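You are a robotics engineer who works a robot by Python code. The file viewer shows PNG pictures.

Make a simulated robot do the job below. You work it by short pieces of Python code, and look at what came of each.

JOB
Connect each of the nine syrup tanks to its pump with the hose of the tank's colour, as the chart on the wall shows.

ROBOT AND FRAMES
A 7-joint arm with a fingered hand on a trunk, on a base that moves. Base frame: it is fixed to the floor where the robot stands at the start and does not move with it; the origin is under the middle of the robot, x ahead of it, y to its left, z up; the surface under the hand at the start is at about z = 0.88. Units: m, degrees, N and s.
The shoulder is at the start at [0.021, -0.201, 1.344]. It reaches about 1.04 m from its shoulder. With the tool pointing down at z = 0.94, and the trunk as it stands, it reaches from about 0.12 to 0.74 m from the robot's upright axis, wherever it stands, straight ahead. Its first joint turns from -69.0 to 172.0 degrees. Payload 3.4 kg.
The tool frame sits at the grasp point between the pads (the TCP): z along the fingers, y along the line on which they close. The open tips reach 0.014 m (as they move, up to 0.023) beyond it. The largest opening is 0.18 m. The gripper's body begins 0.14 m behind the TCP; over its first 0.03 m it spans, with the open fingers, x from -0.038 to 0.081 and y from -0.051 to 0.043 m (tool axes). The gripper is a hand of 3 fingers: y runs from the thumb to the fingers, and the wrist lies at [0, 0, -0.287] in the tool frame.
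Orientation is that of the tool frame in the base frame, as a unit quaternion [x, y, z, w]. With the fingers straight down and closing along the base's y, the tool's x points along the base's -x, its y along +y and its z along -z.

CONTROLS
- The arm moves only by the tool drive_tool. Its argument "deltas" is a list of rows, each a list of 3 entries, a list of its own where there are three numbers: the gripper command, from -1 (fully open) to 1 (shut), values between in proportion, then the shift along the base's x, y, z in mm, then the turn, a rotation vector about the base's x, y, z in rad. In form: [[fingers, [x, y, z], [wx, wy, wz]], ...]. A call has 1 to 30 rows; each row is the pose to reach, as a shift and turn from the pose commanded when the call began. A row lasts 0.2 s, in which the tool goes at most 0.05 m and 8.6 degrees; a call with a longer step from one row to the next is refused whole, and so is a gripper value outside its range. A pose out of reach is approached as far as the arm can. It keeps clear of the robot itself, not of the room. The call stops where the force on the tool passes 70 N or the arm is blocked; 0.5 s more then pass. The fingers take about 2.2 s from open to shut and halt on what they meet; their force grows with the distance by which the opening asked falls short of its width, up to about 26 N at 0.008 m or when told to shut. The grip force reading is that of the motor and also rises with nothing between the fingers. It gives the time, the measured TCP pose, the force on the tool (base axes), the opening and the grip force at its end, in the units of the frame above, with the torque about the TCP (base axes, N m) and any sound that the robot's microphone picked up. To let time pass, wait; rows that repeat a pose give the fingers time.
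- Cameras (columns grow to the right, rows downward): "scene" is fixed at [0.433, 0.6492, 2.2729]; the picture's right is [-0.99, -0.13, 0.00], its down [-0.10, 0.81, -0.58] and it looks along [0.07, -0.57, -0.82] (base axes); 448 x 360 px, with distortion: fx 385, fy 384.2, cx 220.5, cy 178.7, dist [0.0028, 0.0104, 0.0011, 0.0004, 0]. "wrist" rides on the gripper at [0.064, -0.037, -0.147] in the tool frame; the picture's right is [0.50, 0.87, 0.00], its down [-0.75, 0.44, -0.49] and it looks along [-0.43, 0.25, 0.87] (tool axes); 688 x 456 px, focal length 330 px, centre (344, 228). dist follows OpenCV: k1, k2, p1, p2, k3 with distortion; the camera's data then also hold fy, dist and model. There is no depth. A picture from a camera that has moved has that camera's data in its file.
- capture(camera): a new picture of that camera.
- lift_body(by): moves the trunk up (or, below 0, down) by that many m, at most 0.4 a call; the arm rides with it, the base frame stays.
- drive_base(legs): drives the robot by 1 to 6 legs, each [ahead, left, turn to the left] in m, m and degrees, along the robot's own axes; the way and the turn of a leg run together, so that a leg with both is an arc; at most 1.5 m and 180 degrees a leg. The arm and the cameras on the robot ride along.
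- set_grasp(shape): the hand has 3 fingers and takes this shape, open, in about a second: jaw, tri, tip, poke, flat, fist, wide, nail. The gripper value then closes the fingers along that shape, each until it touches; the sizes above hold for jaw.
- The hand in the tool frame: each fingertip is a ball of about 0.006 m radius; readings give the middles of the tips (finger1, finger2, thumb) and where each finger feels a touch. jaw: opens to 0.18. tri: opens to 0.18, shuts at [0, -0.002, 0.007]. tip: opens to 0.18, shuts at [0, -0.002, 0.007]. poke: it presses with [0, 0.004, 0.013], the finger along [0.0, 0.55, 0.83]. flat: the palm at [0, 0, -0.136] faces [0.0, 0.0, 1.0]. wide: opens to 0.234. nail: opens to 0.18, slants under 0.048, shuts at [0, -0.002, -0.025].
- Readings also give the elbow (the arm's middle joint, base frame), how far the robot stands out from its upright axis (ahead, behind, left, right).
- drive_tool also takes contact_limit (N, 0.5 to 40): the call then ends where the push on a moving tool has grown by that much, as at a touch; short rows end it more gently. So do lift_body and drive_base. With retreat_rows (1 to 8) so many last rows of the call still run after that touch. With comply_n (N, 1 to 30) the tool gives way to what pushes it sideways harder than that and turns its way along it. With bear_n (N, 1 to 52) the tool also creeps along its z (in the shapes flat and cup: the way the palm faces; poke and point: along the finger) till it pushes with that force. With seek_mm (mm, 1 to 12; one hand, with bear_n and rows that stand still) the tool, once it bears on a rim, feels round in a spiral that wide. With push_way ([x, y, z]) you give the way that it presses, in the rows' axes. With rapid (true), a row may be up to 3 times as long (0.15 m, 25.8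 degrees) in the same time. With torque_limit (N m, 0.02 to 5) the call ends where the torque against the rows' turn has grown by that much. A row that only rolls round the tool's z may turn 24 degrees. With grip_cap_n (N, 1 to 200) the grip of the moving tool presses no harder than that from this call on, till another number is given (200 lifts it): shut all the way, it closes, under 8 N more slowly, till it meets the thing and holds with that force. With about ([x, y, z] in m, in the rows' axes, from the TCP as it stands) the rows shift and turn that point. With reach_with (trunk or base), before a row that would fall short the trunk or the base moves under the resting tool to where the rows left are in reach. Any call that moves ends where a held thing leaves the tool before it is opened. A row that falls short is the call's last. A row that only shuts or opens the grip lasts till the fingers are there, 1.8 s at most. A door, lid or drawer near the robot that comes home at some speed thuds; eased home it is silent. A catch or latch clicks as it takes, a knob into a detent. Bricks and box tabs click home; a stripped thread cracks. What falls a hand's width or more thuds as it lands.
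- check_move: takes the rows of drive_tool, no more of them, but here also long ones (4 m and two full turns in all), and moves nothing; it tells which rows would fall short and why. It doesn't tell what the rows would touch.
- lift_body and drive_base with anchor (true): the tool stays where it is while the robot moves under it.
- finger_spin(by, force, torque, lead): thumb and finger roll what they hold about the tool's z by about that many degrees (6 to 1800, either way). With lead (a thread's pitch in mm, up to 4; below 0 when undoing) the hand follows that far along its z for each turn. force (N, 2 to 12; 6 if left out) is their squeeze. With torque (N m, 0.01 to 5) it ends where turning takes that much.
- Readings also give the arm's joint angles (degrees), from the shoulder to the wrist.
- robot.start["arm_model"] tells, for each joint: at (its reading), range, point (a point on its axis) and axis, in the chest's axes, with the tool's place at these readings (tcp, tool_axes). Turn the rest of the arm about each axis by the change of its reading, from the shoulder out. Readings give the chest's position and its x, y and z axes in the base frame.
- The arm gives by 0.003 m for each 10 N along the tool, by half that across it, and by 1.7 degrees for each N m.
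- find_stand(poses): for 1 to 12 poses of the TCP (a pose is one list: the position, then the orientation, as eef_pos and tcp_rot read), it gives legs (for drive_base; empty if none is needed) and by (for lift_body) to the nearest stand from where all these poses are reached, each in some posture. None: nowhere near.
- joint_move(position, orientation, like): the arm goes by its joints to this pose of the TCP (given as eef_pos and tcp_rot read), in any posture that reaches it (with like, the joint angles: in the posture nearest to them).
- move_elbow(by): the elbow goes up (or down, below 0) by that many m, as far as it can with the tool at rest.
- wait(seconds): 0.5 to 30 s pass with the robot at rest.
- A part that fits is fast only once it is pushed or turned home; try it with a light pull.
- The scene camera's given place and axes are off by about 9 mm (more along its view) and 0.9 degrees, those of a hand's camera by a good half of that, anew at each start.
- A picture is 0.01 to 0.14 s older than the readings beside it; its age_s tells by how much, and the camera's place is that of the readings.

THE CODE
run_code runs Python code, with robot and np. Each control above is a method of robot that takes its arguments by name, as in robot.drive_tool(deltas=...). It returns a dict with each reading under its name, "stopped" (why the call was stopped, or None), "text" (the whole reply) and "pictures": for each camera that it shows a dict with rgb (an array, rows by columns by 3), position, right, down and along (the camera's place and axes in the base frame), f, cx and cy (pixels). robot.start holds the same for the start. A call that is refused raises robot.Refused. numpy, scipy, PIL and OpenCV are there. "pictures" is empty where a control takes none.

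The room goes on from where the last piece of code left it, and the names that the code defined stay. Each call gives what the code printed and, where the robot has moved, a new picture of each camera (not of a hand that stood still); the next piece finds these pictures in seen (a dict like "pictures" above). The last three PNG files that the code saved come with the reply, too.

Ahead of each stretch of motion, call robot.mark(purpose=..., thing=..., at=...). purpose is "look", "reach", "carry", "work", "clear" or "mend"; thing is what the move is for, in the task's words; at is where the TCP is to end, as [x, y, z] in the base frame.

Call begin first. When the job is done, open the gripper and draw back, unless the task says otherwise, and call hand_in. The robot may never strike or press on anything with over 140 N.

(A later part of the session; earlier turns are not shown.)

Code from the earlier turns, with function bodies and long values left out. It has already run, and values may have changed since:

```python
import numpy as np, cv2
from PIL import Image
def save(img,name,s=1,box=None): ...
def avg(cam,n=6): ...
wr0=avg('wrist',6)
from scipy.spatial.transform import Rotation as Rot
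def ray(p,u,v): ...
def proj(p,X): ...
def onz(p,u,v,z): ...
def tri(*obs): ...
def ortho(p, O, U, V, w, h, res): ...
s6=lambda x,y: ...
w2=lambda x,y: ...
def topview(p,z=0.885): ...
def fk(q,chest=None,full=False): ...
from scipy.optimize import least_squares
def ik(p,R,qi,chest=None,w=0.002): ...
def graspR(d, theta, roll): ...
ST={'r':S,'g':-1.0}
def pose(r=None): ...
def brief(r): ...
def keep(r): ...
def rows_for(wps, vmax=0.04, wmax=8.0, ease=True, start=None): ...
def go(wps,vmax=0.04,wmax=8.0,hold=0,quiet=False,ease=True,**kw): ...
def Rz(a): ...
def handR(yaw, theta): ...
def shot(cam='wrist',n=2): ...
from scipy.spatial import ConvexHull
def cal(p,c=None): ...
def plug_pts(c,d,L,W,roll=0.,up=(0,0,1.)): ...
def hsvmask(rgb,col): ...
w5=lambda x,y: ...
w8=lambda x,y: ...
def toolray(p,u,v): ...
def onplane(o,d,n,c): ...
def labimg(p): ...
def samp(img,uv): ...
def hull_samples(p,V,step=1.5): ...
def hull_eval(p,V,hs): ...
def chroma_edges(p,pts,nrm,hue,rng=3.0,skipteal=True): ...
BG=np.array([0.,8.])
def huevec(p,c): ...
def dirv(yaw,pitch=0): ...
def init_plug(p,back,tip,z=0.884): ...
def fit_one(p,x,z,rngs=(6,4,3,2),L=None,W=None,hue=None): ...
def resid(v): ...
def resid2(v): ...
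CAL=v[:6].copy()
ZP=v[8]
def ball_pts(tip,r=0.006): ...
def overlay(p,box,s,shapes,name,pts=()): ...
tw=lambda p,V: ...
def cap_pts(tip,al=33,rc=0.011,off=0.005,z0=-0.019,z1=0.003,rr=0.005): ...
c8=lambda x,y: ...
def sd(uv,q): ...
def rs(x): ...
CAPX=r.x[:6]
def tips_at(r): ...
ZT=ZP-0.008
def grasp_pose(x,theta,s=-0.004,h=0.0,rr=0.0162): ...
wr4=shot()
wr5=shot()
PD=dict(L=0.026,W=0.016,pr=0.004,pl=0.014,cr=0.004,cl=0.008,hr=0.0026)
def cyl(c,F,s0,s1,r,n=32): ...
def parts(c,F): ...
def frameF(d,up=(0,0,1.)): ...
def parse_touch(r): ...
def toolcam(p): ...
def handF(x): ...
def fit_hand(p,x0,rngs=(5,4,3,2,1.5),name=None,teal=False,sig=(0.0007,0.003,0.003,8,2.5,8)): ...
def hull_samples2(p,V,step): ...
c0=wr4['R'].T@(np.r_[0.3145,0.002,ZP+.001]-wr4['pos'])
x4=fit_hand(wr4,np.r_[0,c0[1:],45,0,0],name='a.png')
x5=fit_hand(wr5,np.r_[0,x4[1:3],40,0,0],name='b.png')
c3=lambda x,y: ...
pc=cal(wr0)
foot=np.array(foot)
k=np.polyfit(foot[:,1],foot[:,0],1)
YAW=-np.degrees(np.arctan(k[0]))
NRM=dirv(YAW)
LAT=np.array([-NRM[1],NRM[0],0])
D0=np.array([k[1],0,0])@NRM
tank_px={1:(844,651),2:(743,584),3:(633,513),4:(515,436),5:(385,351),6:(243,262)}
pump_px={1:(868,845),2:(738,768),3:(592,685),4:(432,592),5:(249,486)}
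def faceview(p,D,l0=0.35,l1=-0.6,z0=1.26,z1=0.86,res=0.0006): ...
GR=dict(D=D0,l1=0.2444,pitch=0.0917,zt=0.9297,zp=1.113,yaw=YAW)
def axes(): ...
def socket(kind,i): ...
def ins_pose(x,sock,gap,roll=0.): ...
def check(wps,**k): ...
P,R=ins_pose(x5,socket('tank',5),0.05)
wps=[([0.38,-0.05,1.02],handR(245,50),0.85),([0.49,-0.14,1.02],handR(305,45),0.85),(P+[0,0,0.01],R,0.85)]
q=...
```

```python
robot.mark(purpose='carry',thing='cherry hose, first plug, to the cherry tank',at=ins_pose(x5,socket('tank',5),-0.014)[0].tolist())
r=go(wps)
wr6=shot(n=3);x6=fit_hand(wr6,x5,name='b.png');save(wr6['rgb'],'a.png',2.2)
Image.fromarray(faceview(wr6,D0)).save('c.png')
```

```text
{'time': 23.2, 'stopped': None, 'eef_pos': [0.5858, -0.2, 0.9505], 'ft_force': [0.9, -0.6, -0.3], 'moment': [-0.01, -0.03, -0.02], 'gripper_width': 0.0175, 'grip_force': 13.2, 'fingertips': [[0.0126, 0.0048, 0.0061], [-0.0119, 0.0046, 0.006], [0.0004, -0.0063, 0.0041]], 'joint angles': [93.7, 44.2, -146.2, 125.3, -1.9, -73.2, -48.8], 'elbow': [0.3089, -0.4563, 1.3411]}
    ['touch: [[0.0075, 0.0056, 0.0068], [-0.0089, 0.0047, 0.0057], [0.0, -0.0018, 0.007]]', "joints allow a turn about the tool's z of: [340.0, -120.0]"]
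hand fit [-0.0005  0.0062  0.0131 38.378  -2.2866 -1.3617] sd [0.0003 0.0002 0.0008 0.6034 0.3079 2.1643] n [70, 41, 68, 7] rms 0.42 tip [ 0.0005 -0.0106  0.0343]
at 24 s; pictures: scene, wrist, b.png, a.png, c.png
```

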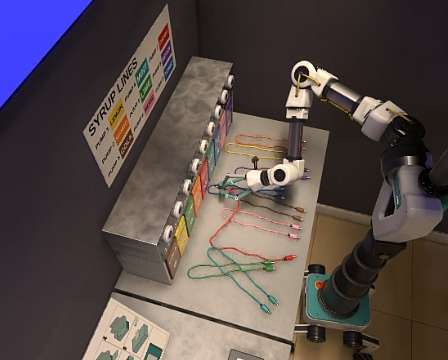

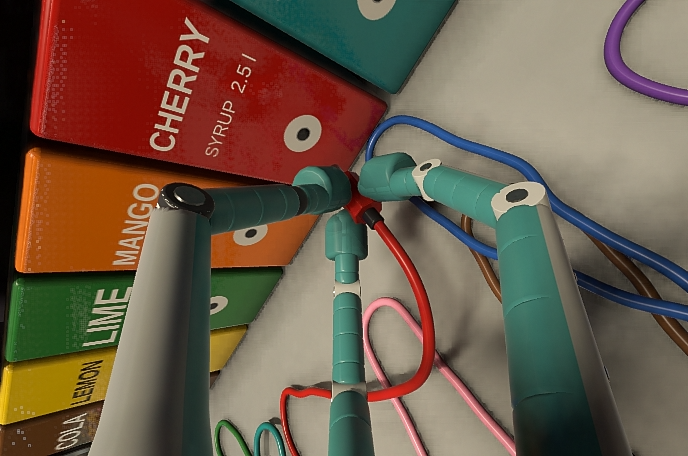

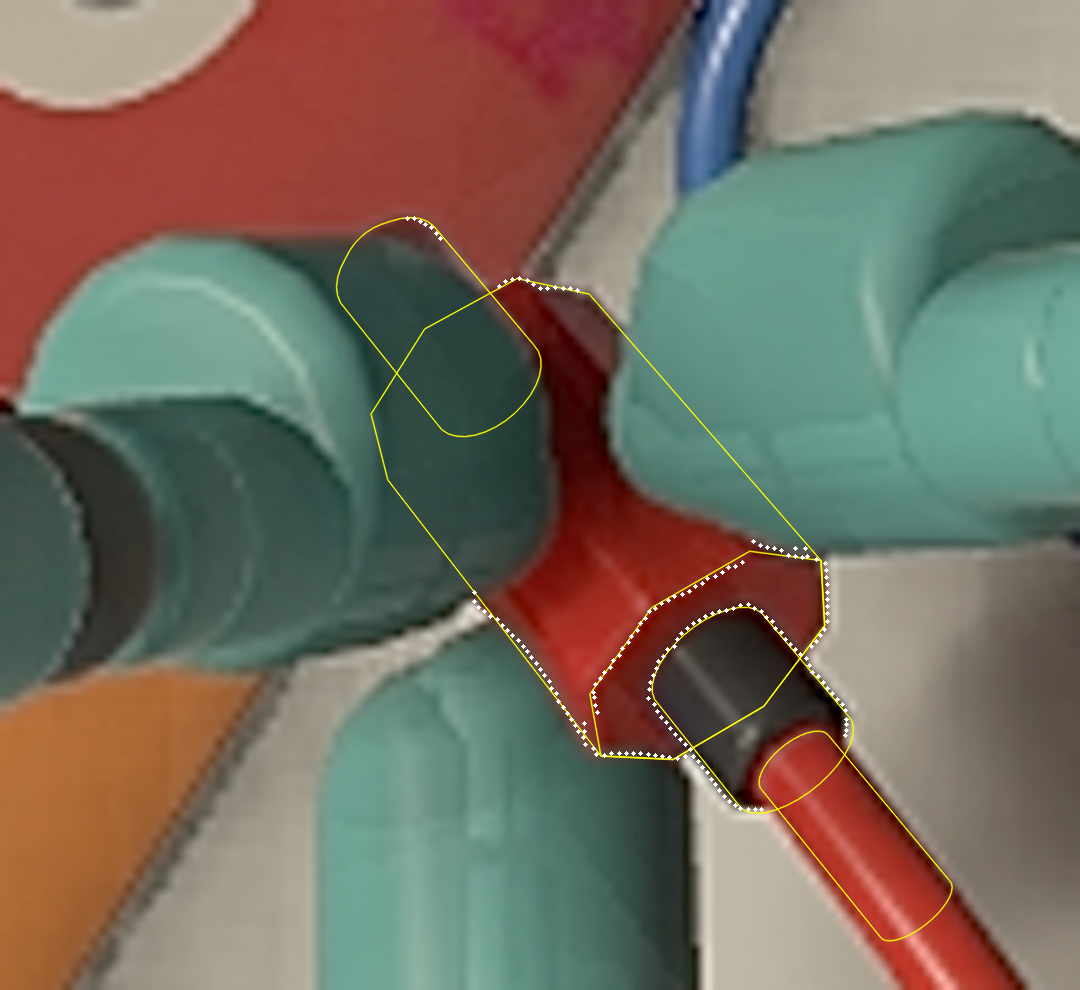

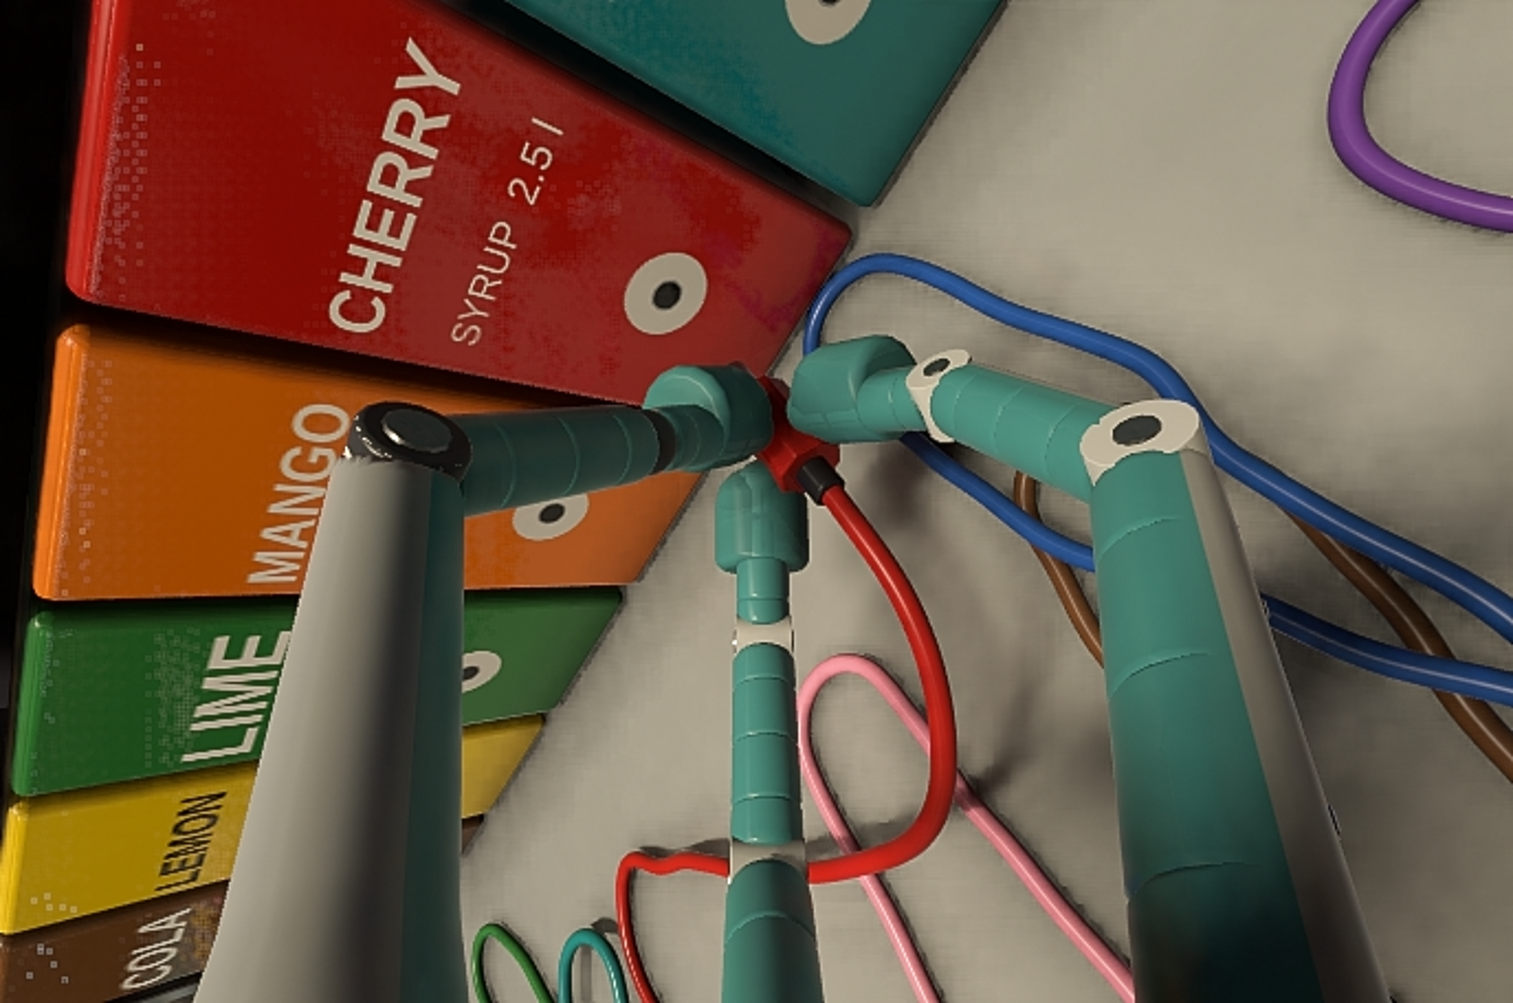

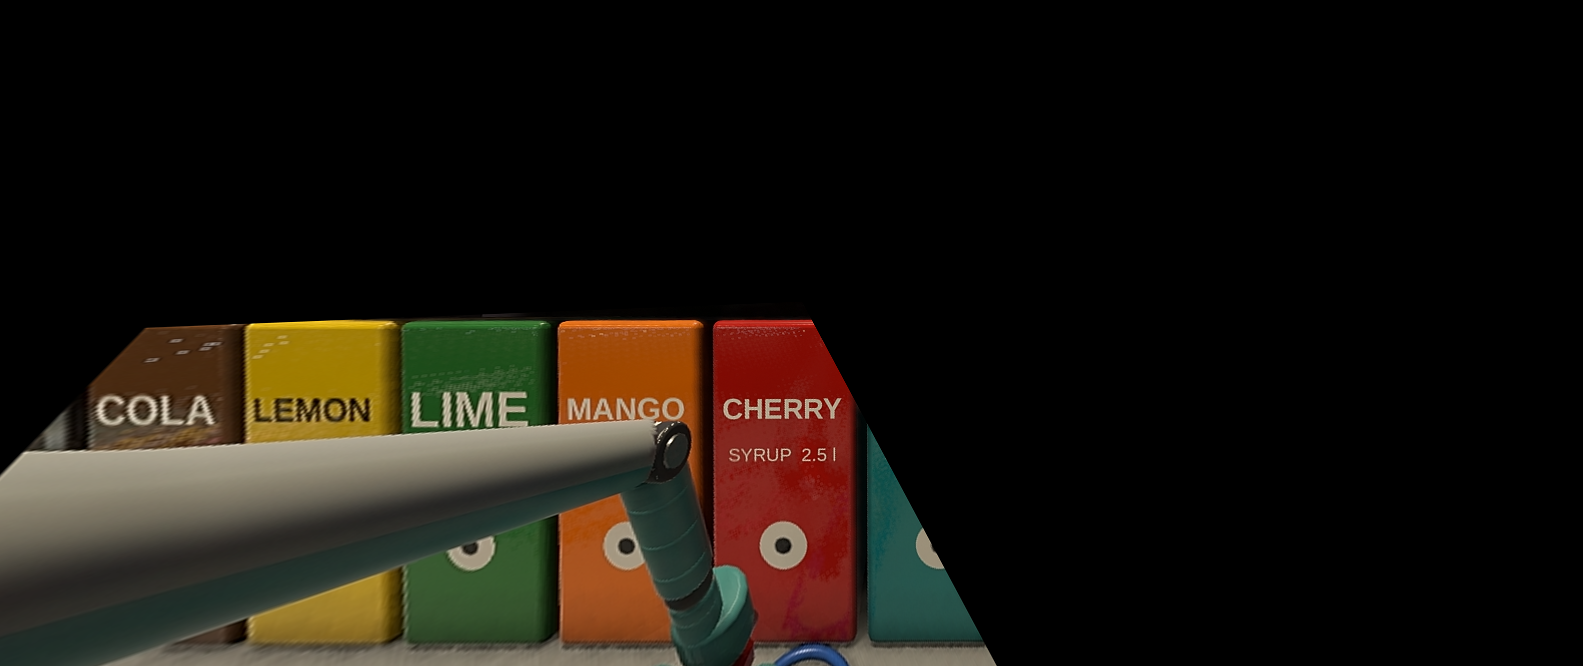

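```python
RING=0.0142
def ring_pts(c,n,l,r,N=48):
    a=np.linspace(0,2*np.pi,N,endpoint=False);return c+r*(np.outer(np.cos(a),l)+np.outer(np.sin(a),[0,0,1.]))
def ring_fit(p,c,D=None,rngs=(12,8,5,3,2),dark=False):
    # centre of the ring on the face plane, and its edge points
    n,l=axes();pc=cal(p);lab=labimg(p);c=np.array(c,float);rad=RING;H,W=lab.shape[:2]
    dep=(c-pc['position'])@pc['along']
    if dep<0.03: return None
    pr_px=330*RING/dep
    for rg in rngs:
        rg=min(rg,max(2,pr_px*0.55))
        uv=proj(pc,ring_pts(c,n,l,rad));tn=np.roll(uv,-1,0)-np.roll(uv,1,0);nr=np.stack([tn[:,1],-tn[:,0]],1);nr/=np.linalg.norm(nr,axis=1)[:,None]
        if ((uv-uv.mean(0))*nr).sum()<0: nr=-nr
        ts=np.arange(-rg-1,rg+1.01,0.25);pr=samp(lab,uv[:,None,:]+ts[None,:,None]*nr[:,None,:])
        wh=pr[...,0]*0.6-np.linalg.norm(pr[...,1:]-BG,axis=2)
        g=-(wh[:,4:]-wh[:,:-4]);tc=ts[2:-2];kk=g.argmax(1);t=np.zeros(len(uv))
        for j in range(len(uv)):
            s=slice(max(kk[j]-4,0),kk[j]+5);w=np.clip(g[j,s]-0.4*g[j,kk[j]],0,None)+1e-9;t[j]=(w*tc[s]).sum()/w.sum()
        e=uv+t[:,None]*nr;ins=samp(lab,e-1.8*nr)
        ok=(g.max(1)>2.5)&(np.abs(t)<rg-0.1)&(np.linalg.norm(ins[:,1:]-BG,axis=1)<16)&(e[:,0]>3)&(e[:,0]<W-4)&(e[:,1]>3)&(e[:,1]<H-4)
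        if ok.sum()<12: return None
        f=lambda x:((proj(pc,ring_pts(c+l*x[0]+[0,0,x[1]],n,l,rad))-e)*nr).sum(1)[ok]
        r=least_squares(f,[0,0],loss='cauchy',f_scale=0.3*rg,x_scale=0.001);c=c+l*r.x[0]+[0,0,r.x[1]]
    good=np.zeros(len(uv),bool);good[np.where(ok)[0][np.abs(r.fun)<1.2]]=True
    return dict(c=c,e=e,nr=nr,ok=good,rms=float(np.sqrt(np.mean(r.fun[np.abs(r.fun)<1.2]**2))) if good.any() else 9)
ROBS=[]
def add_rings(p,lst,show=True):
    for kind,i in lst:
        o=ring_fit(p,socket(kind,i))
        if o is None: print(kind,i,'none');continue
        n,l=axes();d=o['c']-socket(kind,i)
        if show: print(kind,i,'dl %.4f dz %.4f'%(d@l,d[2]),o['ok'].sum(),round(o['rms'],2))
        if o['ok'].sum()>=16 and o['rms']<0.75: ROBS.append((p,kind,i,o))
add_rings(wr0,[('tank',i) for i in (1,2,3,4,5,8)]+[('pump',i) for i in (1,2,3,4,5,7)])
add_rings(wr6,[('tank',i) for i in (3,4,5,6)])
GK=['D','l1','pitch','zt','zp','yaw']
def solve_grid(apply=True):
    global RING,CAL
    vs=[];[vs.append(o[0]) for o in ROBS if not any(o[0] is a for a in vs)]
    old=dict(GR);nv=len(vs)
    def res(v):
        GR.update(zip(GK,v[:6]));n,l=axes();out=[];c=v[8:14];Dv=v[14:].reshape(-1,6)
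        for p,kind,i,o in ROBS:
            j=[id(a) for a in vs].index(id(p));pc=cal(p,c+Dv[j])
            out.append((((proj(pc,ring_pts(socket(kind,i),n,l,v[6]))-o['e'])*o['nr']).sum(1)+v[7])[o['ok']]/1.0)
        out+=[(c-CAL0)/[.0005,.0007,.0012,.002,.002,.003],Dv[:,:3].ravel()/0.0004,Dv[:,3:].ravel()/0.001,[v[7]/0.3,(v[4]-1.113)/0.02]]
        return np.concatenate(out)
    v0=np.r_[[GR[k] for k in GK],RING,0,CAL,np.zeros(6*nv)];xs=np.full(len(v0),0.001);xs[5]=0.1;xs[7]=0.2
    r=least_squares(res,v0,loss='soft_l1',x_scale=xs);s=np.sqrt(np.diag(np.linalg.inv(r.jac.T@r.jac)))
    res(r.x);print(r.x[:14]);print(s[:14],'rms',np.sqrt(np.mean(r.fun**2)))
    if apply: RING=r.x[6];CAL=r.x[8:14].copy()
    else: GR.update(old)
CAL0=CAL.copy();solve_grid()
ROBS.clear();add_rings(wr0,[('tank',i) for i in (1,2,3,4,5,8)]+[('pump',i) for i in (1,2,3,4,5,7)]);add_rings(wr6,[('tank',i) for i in (3,4,5,6)]);solve_grid()
print(socket('tank',5));x6=fit_hand(wr6,x6)
```

```text
tank 1 dl 0.0001 dz -0.0012 48 0.2
tank 2 dl 0.0001 dz -0.0009 48 0.27
tank 3 dl -0.0001 dz -0.0003 48 0.17
tank 4 dl -0.0001 dz 0.0004 48 0.19
tank 5 dl -0.0000 dz 0.0008 48 0.26
tank 8 dl 0.0013 dz 0.0025 48 0.19
pump 1 dl 0.0006 dz -0.0019 48 0.6
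pump 2 dl 0.0002 dz -0.0015 44 0.61
pump 3 dl 0.0001 dz -0.0012 46 0.6
pump 4 dl 0.0001 dz -0.0005 48 0.66
pump 5 dl 0.0005 dz -0.0002 48 0.62
pump 7 dl 0.0017 dz 0.0002 38 0.57
tank 3 dl 0.0068 dz 0.0026 28 0.2
tank 4 dl 0.0048 dz 0.0031 33 0.19
tank 5 dl 0.0026 dz 0.0035 48 0.17
tank 6 dl 0.0007 dz 0.0036 18 0.12
[ 0.6826  0.2394  0.09    0.9385  1.1183 -7.5837  0.0138 -0.2181 -0.0012
  0.0038 -0.0043 -0.0025 -0.0009 -0.0039]
[0.0009 0.002  0.0002 0.0013 0.0012 0.1713 0.0001 0.076  0.0006 0.0008
 0.0013 0.0013 0.0013 0.0026] rms 0.28798178028412363
tank 1 dl -0.0002 dz 0.0002 48 0.17
tank 2 dl -0.0000 dz 0.0001 48 0.25
tank 3 dl -0.0000 dz 0.0002 48 0.13
tank 4 dl -0.0002 dz 0.0004 48 0.14
tank 5 dl -0.0002 dz 0.0004 48 0.18
tank 8 dl 0.0002 dz 0.0007 48 0.13
pump 1 dl 0.0002 dz 0.0000 48 0.5
pump 2 dl 0.0001 dz 0.0000 46 0.55
pump 3 dl -0.0001 dz 0.0001 47 0.53
pump 4 dl 0.0001 dz 0.0003 48 0.53
pump 5 dl 0.0001 dz 0.0004 48 0.49
pump 7 dl 0.0008 dz 0.0001 41 0.54
tank 3 dl 0.0000 dz -0.0002 27 0.11
tank 4 dl -0.0001 dz -0.0001 33 0.17
tank 5 dl -0.0002 dz -0.0002 48 0.13
tank 6 dl -0.0003 dz -0.0003 18 0.1
[ 0.6826  0.2396  0.09    0.9385  1.1183 -7.6006  0.0138 -0.2195 -0.0012
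  0.0039 -0.0043 -0.0024 -0.0008 -0.0036]
[0.0009 0.002  0.0002 0.0013 0.0012 0.1721 0.0001 0.076  0.0006 0.0008
 0.0013 0.0012 0.0013 0.0027] rms 0.29232885884235765
[ 0.6607 -0.2097  0.9385]
hand fit [-0.0004  0.0055  0.014  38.4566 -2.4472 -0.9451] sd [0.0003 0.0002 0.0008 0.5446 0.281  2.1546] n [69, 41, 69, 13] rms 0.40 tip [ 0.0008 -0.0113  0.0352]
at 24 s; pictures: none, as the robot has not moved
```

```python
def tip_err(x,sock,r=None):
    p,R=pose(r);F=R@handF(x);t=p+R@x[:3]+F[:,0]*0.027;n,l=axes();d=t-sock
    return np.array([d@n,d@l,d[2]])*1000,np.degrees([np.arcsin(F[:,0]@l),np.arcsin(F[2,0])])
SK=socket('tank',5)
P,R=ins_pose(x6,SK,0.007)
r=go([(P-axes()[0]*0.015,R,0.85),(P,R,0.85)],vmax=0.015)
wr7=shot(n=2);x7=fit_hand(wr7,x6,name='b.png');print(tip_err(x7,SK));save(wr7['rgb'],'a.png',5,(240,90,480,290))
```

```text
{'time': 25.1, 'stopped': None, 'eef_pos': [0.6182, -0.2053, 0.9526], 'ft_force': [0.7, 1.1, -0.5], 'moment': [-0.02, 0.01, -0.01], 'gripper_width': 0.0175, 'grip_force': 13.1, 'fingertips': [[0.0126, 0.0048, 0.0061], [-0.0119, 0.0046, 0.006], [0.0004, -0.0063, 0.0041]], 'joint angles': [90.9, 47.5, -138.2, 120.8, 2.1, -66.1, -57.6], 'elbow': [0.298, -0.4725, 1.3274]}
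    ['touch: [[0.0068, 0.0053, 0.0061], [-0.0077, 0.0051, 0.0054], [-0.0001, -0.0017, 0.0067]]', "joints allow a turn about the tool's z of: [340.0, -120.0]"]
hand fit [-0.0005  0.0058  0.0154 38.3794 -2.2725 -0.9782] sd [0.0003 0.0002 0.0008 0.5004 0.2639 2.1122] n [67, 40, 68, 17] rms 0.39 tip [ 0.0006 -0.011   0.0365]
(array([-7.3021, -0.3364, -0.1894]), array([ 0.0342, -0.2317]))
at 26 s; pictures: scene, wrist, b.png, a.png
```

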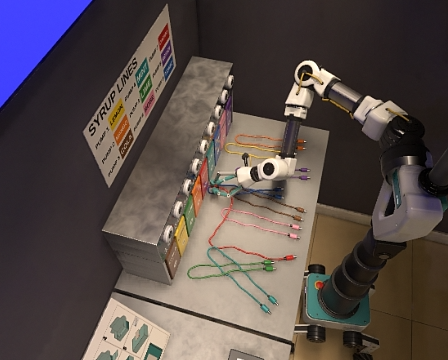

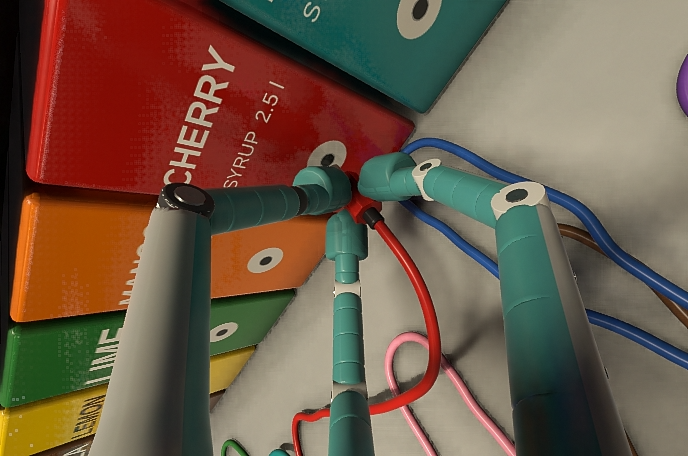

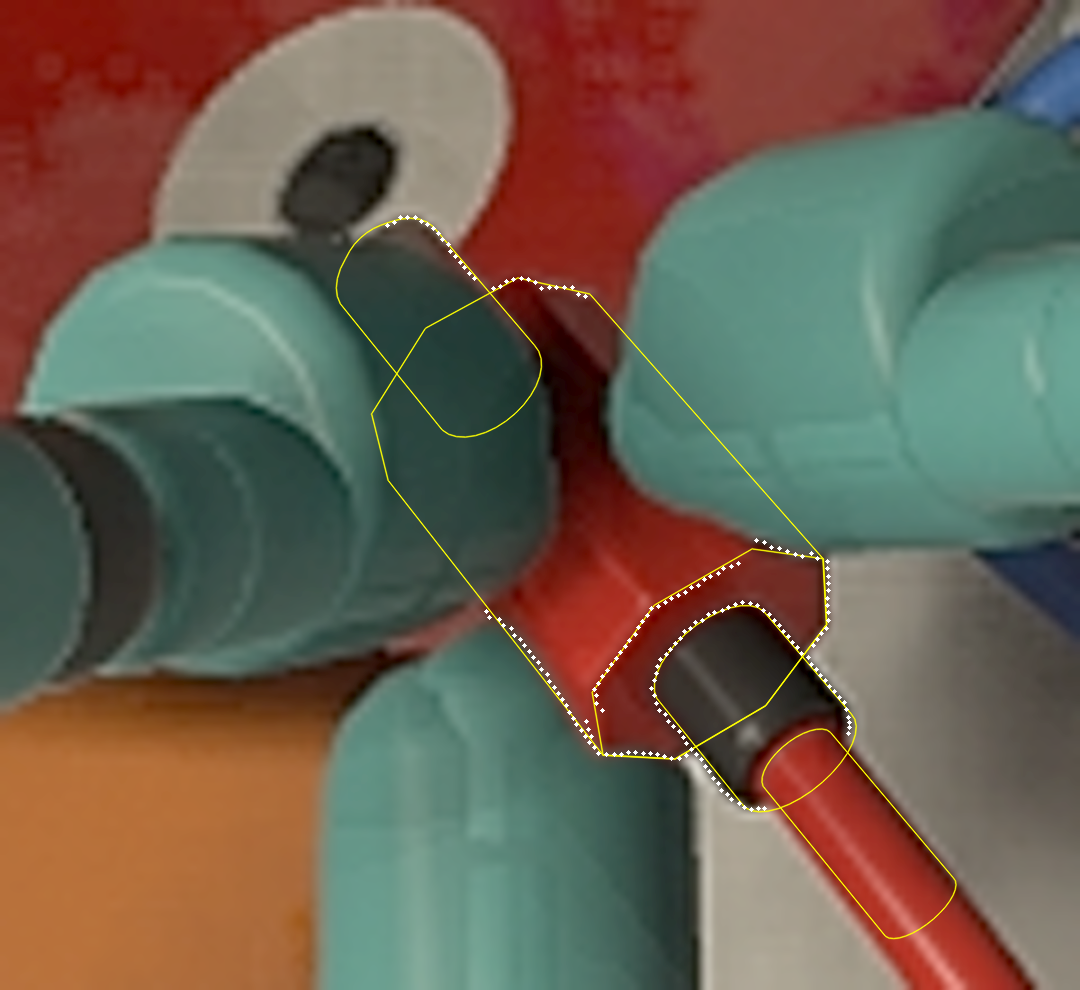

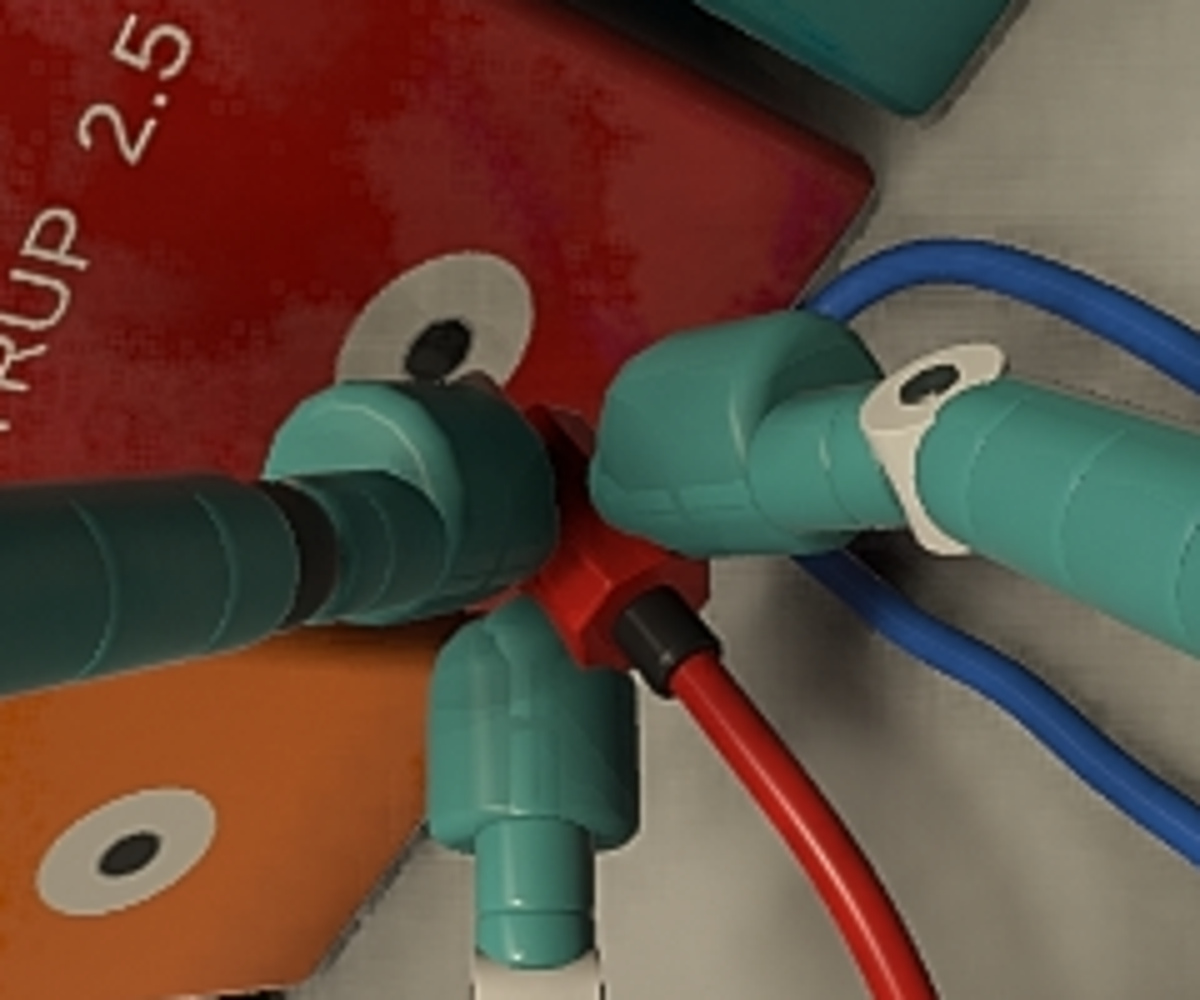

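```python
def push(dist,lat=0.,dz=0.,step=2.0,first=2,g=None,**kw):
    n,l=axes();g=ST['g'] if g is None else g
    N=max(1,int(np.ceil(abs(dist)/step)));rows=[]
    for i in range(1,N+1):
        f=min(1,i/first) if N>=first else i/N
        rows.append([g,(n*dist*i/N+l*lat*f+np.array([0,0,dz*f])).tolist(),[0,0,0]])
    r=keep(robot.drive_tool(deltas=rows,**kw));ST['g']=g;brief(r);return r
robot.mark(purpose='work',thing='press the cherry plug into the cherry tank',at=ins_pose(x6,SK,-0.014)[0].tolist())
r=push(22,0.9,-1.2,step=1.5,contact_limit=3)
wr8=shot(n=2);x8=fit_hand(wr8,x6,name='b.png');print(tip_err(x8,SK));save(wr8['rgb'],'a.png',7,(270,120,440,270))
```

```text
{'time': 28.7, 'stopped': "stopped in row 12: the force on the tool changed by as much as was asked; the commanded pose now lies on the row's line, as far along as the tool got", 'eef_pos': [0.6316, -0.2067, 0.9508], 'ft_force': [0.5, -2.0, -0.5], 'moment': [-0.01, 0.02, -0.04], 'gripper_width': 0.0179, 'grip_force': 15.0, 'fingertips': [[0.0127, 0.0056, 0.0058], [-0.0108, 0.0064, 0.0063], [0.0003, -0.0048, 0.0031]], 'joint angles': [80.5, 51.2, -123.7, 119.1, 2.9, -66.5, -67.8], 'elbow': [0.2775, -0.4855, 1.2837]}
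    ['touch: [[0.0089, 0.0058, 0.0059], [-0.0072, 0.0062, 0.0068], [-0.0002, -0.0014, 0.0062]]', "joints allow a turn about the tool's z of: [350.0, -120.0]", "stopped in row 12: the force on the tool changed by as much as was asked; the commanded pose now lies on the row's line, as far along as the tool got"]
hand fit [ 0.0007  0.0053  0.0157 38.4967 -3.8166 -1.7025] sd [0.0003 0.0002 0.0009 0.5739 0.3354 2.3223] n [58, 31, 69, 12] rms 0.36 tip [ 0.0025 -0.0115  0.0368]
(array([ 6.7814, -1.9229, -1.5992]), array([-1.5819,  0.1357]))
at 29 s; pictures: scene, wrist, b.png, a.png
```

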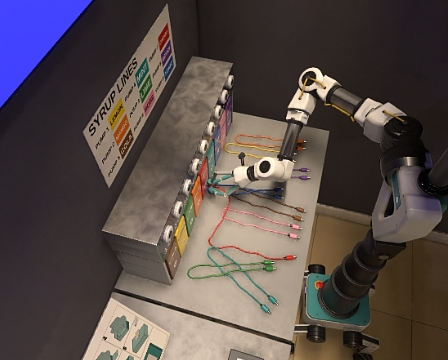

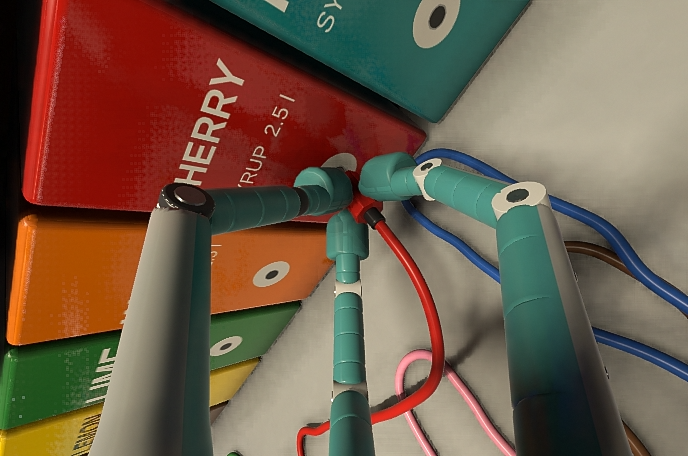

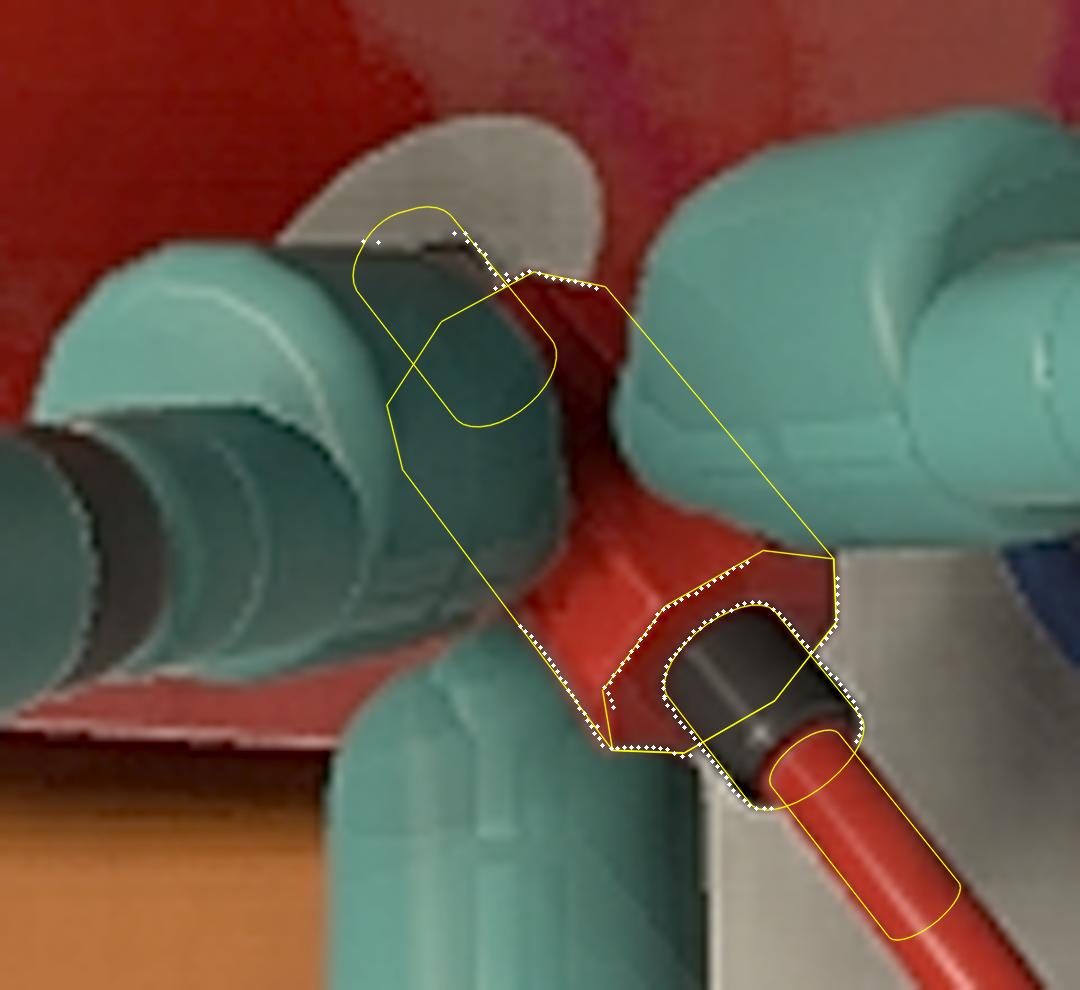

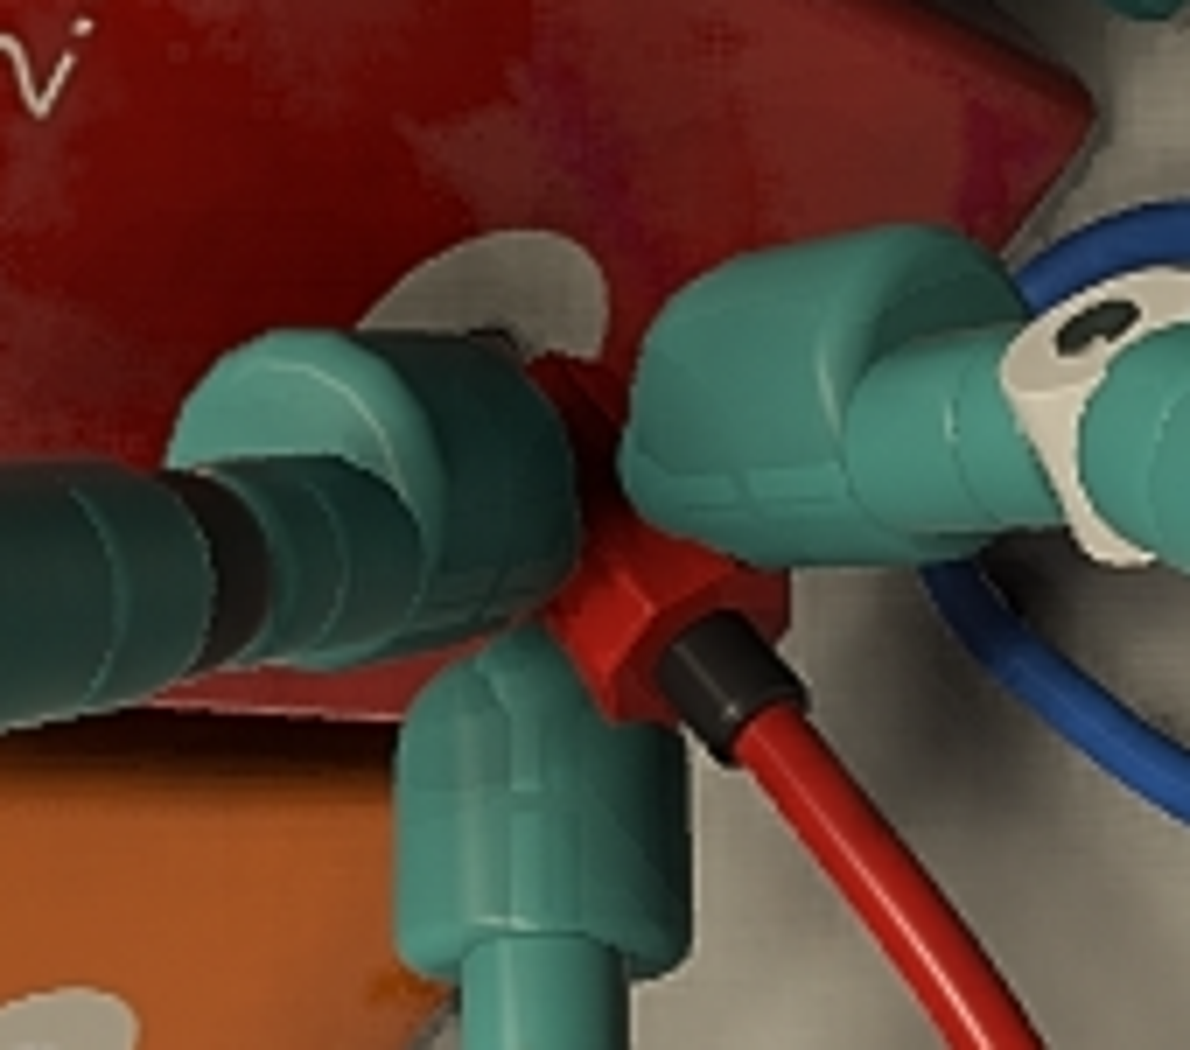

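```python
add_rings(wr7,[('tank',i) for i in (3,4,5,6)]);add_rings(wr8,[('tank',i) for i in (3,4,5,6)])
r=push(14,-1.0,0,step=1.2,contact_limit=14)
wr9=shot(n=2);x9=fit_hand(wr9,x6,name='b.png');print(tip_err(x9,SK));save(wr9['rgb'],'a.png',7,(270,120,440,270))
```

```text
tank 3 dl -0.0018 dz -0.0003 38 0.17
tank 4 dl -0.0016 dz -0.0003 48 0.12
tank 5 dl -0.0013 dz -0.0003 31 0.16
tank 6 dl -0.0014 dz -0.0003 26 0.12
tank 3 dl -0.0035 dz 0.0009 48 0.33
tank 4 dl -0.0029 dz 0.0012 48 0.13
tank 5 dl -0.0022 dz 0.0012 23 0.14
tank 6 dl -0.0021 dz 0.0013 30 0.14
{'time': 31.7, 'stopped': None, 'eef_pos': [0.6444, -0.2078, 0.9532], 'ft_force': [-1.9, -1.3, 4.7], 'moment': [-0.04, 0.0, -0.02], 'gripper_width': 0.0095, 'grip_force': 4.1, 'fingertips': [[0.0084, -0.001, 0.0067], [-0.0089, -0.0013, 0.0047], [-0.0001, -0.0006, 0.0033]], 'joint angles': [80.9, 50.8, -123.1, 117.1, 3.8, -64.8, -68.6], 'elbow': [0.2768, -0.4838, 1.2866]}
    ['touch: [[0.0061, 0.0015, 0.0088], -, -]', "joints allow a turn about the tool's z of: [350.0, -120.0]"]
hand fit [ -0.0006   0.0044   0.0141  33.3877   4.6259 -19.7084] sd [0.0005 0.0004 0.0014 0.8898 0.4555 2.6374] n [21, 22, 0, 10] rms 0.42 tip [-0.0026 -0.0097  0.037 ]
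(array([18.5644,  3.7886, -0.5207]), array([ 6.6098, -6.3696]))
at 32 s; pictures: scene, wrist, b.png, a.png
```

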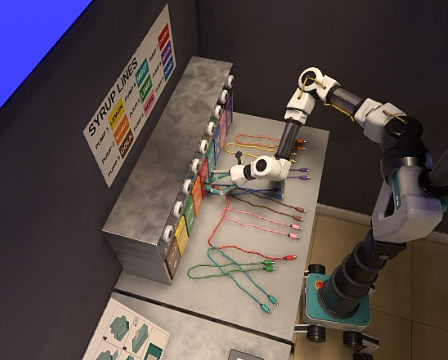

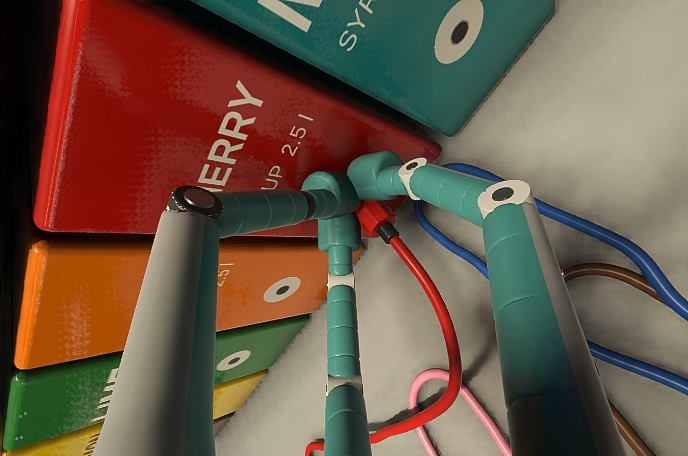

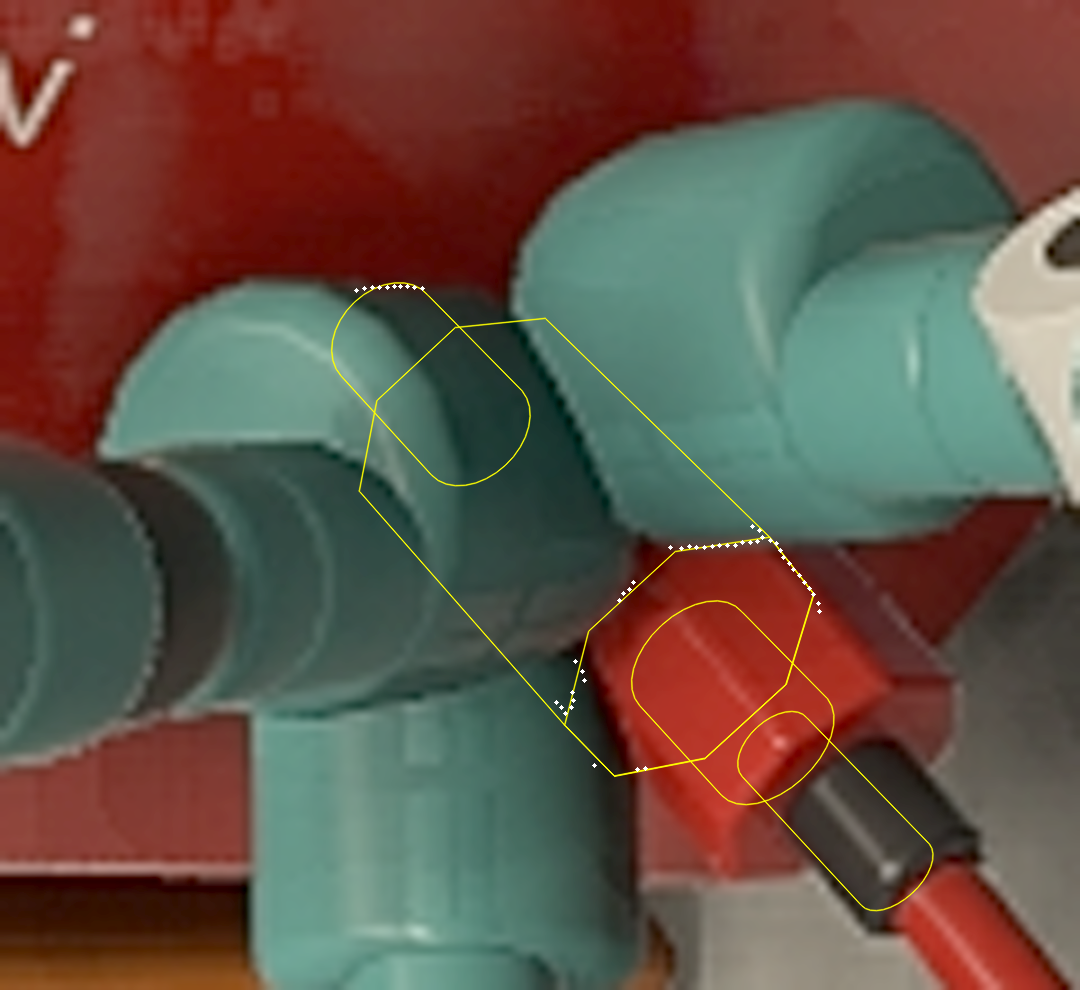

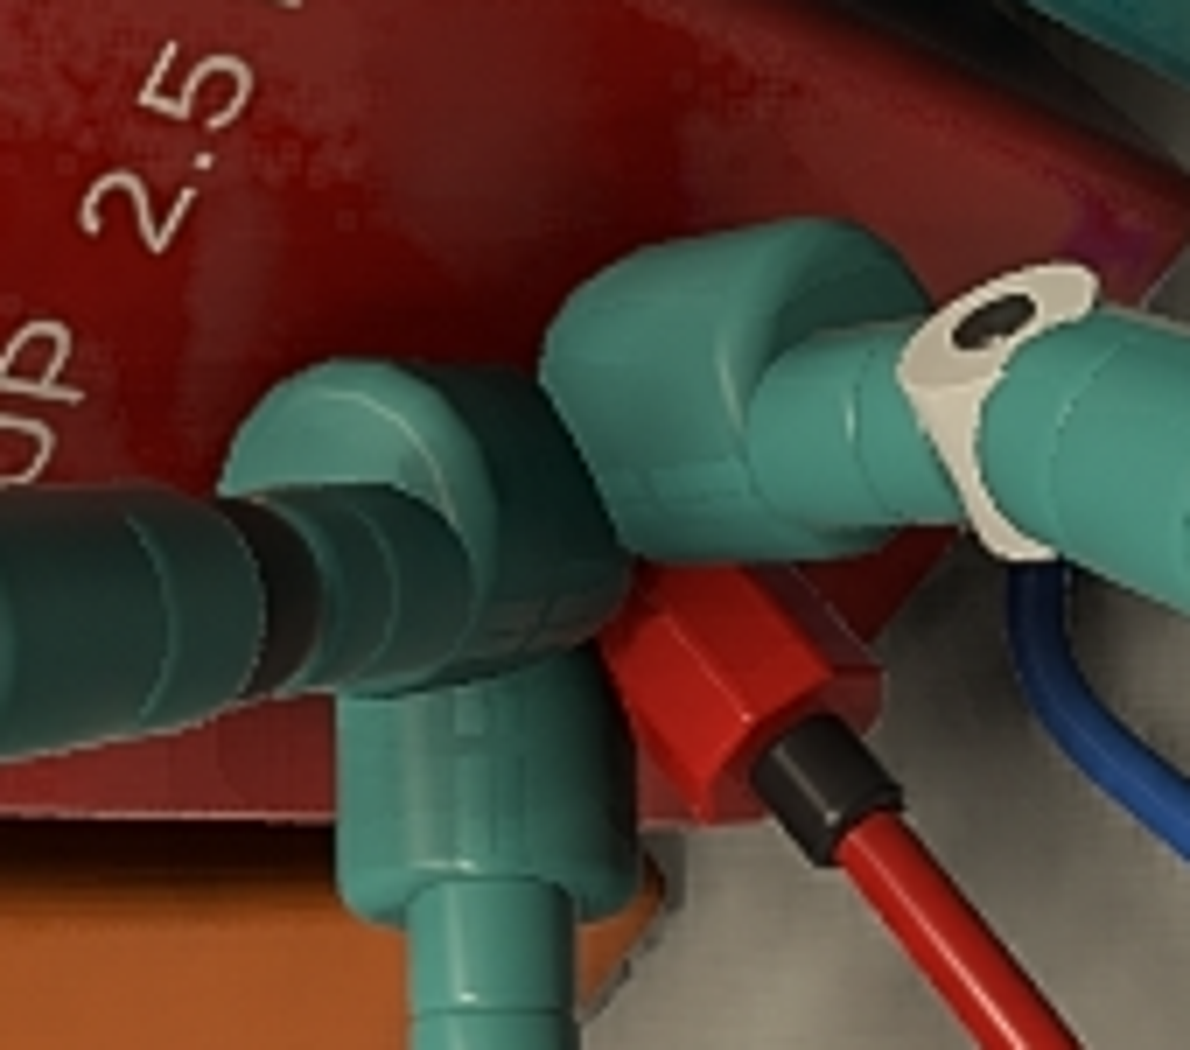

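```python
def local_socket(p,kind,i,idx=None,show=True):
    # socket place as this very picture gives it (shift of the whole grid, face depth included)
    n,l=axes();obs=[]
    for k,j in (idx or [(kind,j) for j in range(max(1,i-2),min(9,i+1)+1)]):
        o=ring_fit(p,socket(k,j))
        if o is not None and o['ok'].sum()>=14 and o['rms']<0.7: obs.append((k,j,o))
    pc=cal(p)
    def res(v):
        return np.concatenate([(((proj(pc,ring_pts(socket(k,j)+n*v[0]+l*v[1]+[0,0,v[2]],n,l,RING))-o['e'])*o['nr']).sum(1)-0.2)[o['ok']]*(1 if j==i else 0.5) for k,j,o in obs]+[[v[0]/0.001],v[1:]/0.01])
    r=least_squares(res,[0,0,0],loss='soft_l1',x_scale=0.001);v=r.x
    if show: print('rings',[(k,j,int(o['ok'].sum())) for k,j,o in obs],'shift mm',(v*1000).round(1))
    return socket(kind,i)+n*v[0]+l*v[1]+[0,0,v[2]]
def x_from_world(p,c,d):
    ct=p['R'].T@(c-p['pos']);dt=p['R'].T@d
    return np.r_[ct,np.degrees(np.arctan2(-dt[1],dt[2])),-np.degrees(np.arcsin(dt[0])),0]
def world_from_x(p,x): return p['pos']+p['R']@x[:3],p['R']@handF(x)[:,0]
n,l=axes();SK9=local_socket(wr9,'tank',5,[('tank',3),('tank',4),('tank',6)])
for dep in (0.007,0.011):
    x=fit_hand(wr9,x_from_world(wr9,SK9+n*(dep-0.027),n),rngs=(6,5,4,3,2,1.5),name='b.png',sig=(0.001,0.004,0.004,5,3,8));print(tip_err(x,SK9))
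for p,x in((wr7,x7),(wr8,x8)): print(tip_err(x,local_socket(p,'tank',5),p['r']))
```

```text
rings [('tank', 3, 48), ('tank', 4, 48), ('tank', 6, 39)] shift mm [-0.8 -1.7  0.8]
hand fit [ 0.002   0.0119  0.0051 43.109  -4.8426  0.2451] sd [0.0005 0.0005 0.0012 0.7268 0.5465 3.1265] n [72, 41, 70, 0] rms 0.49 tip [ 0.0043 -0.0065  0.0248]
(array([ 8.0443, -1.8532,  3.6863]), array([-2.5762,  4.8622]))
hand fit [ 0.0018  0.012   0.0055 42.8735 -4.717  -2.0224] sd [0.0005 0.0005 0.0012 0.6807 0.5328 2.8535] n [73, 41, 71, 0] rms 0.52 tip [ 0.004  -0.0064  0.0252]
(array([ 8.2601, -1.5891,  3.3087]), array([-2.4474,  4.8154]))
rings [('tank', 3, 38), ('tank', 4, 48), ('tank', 5, 31), ('tank', 6, 26)] shift mm [ 0.2 -1.4 -0.4]
(array([-7.4566,  1.0624,  0.2525]), array([ 0.0342, -0.2317]))
rings [('tank', 3, 48), ('tank', 4, 48), ('tank', 5, 23), ('tank', 6, 30)] shift mm [ 0.6 -2.1  0.4]
(array([ 6.1404,  0.1912, -2.0419]), array([-1.5819,  0.1357]))
at 32 s; pictures: b.png
```

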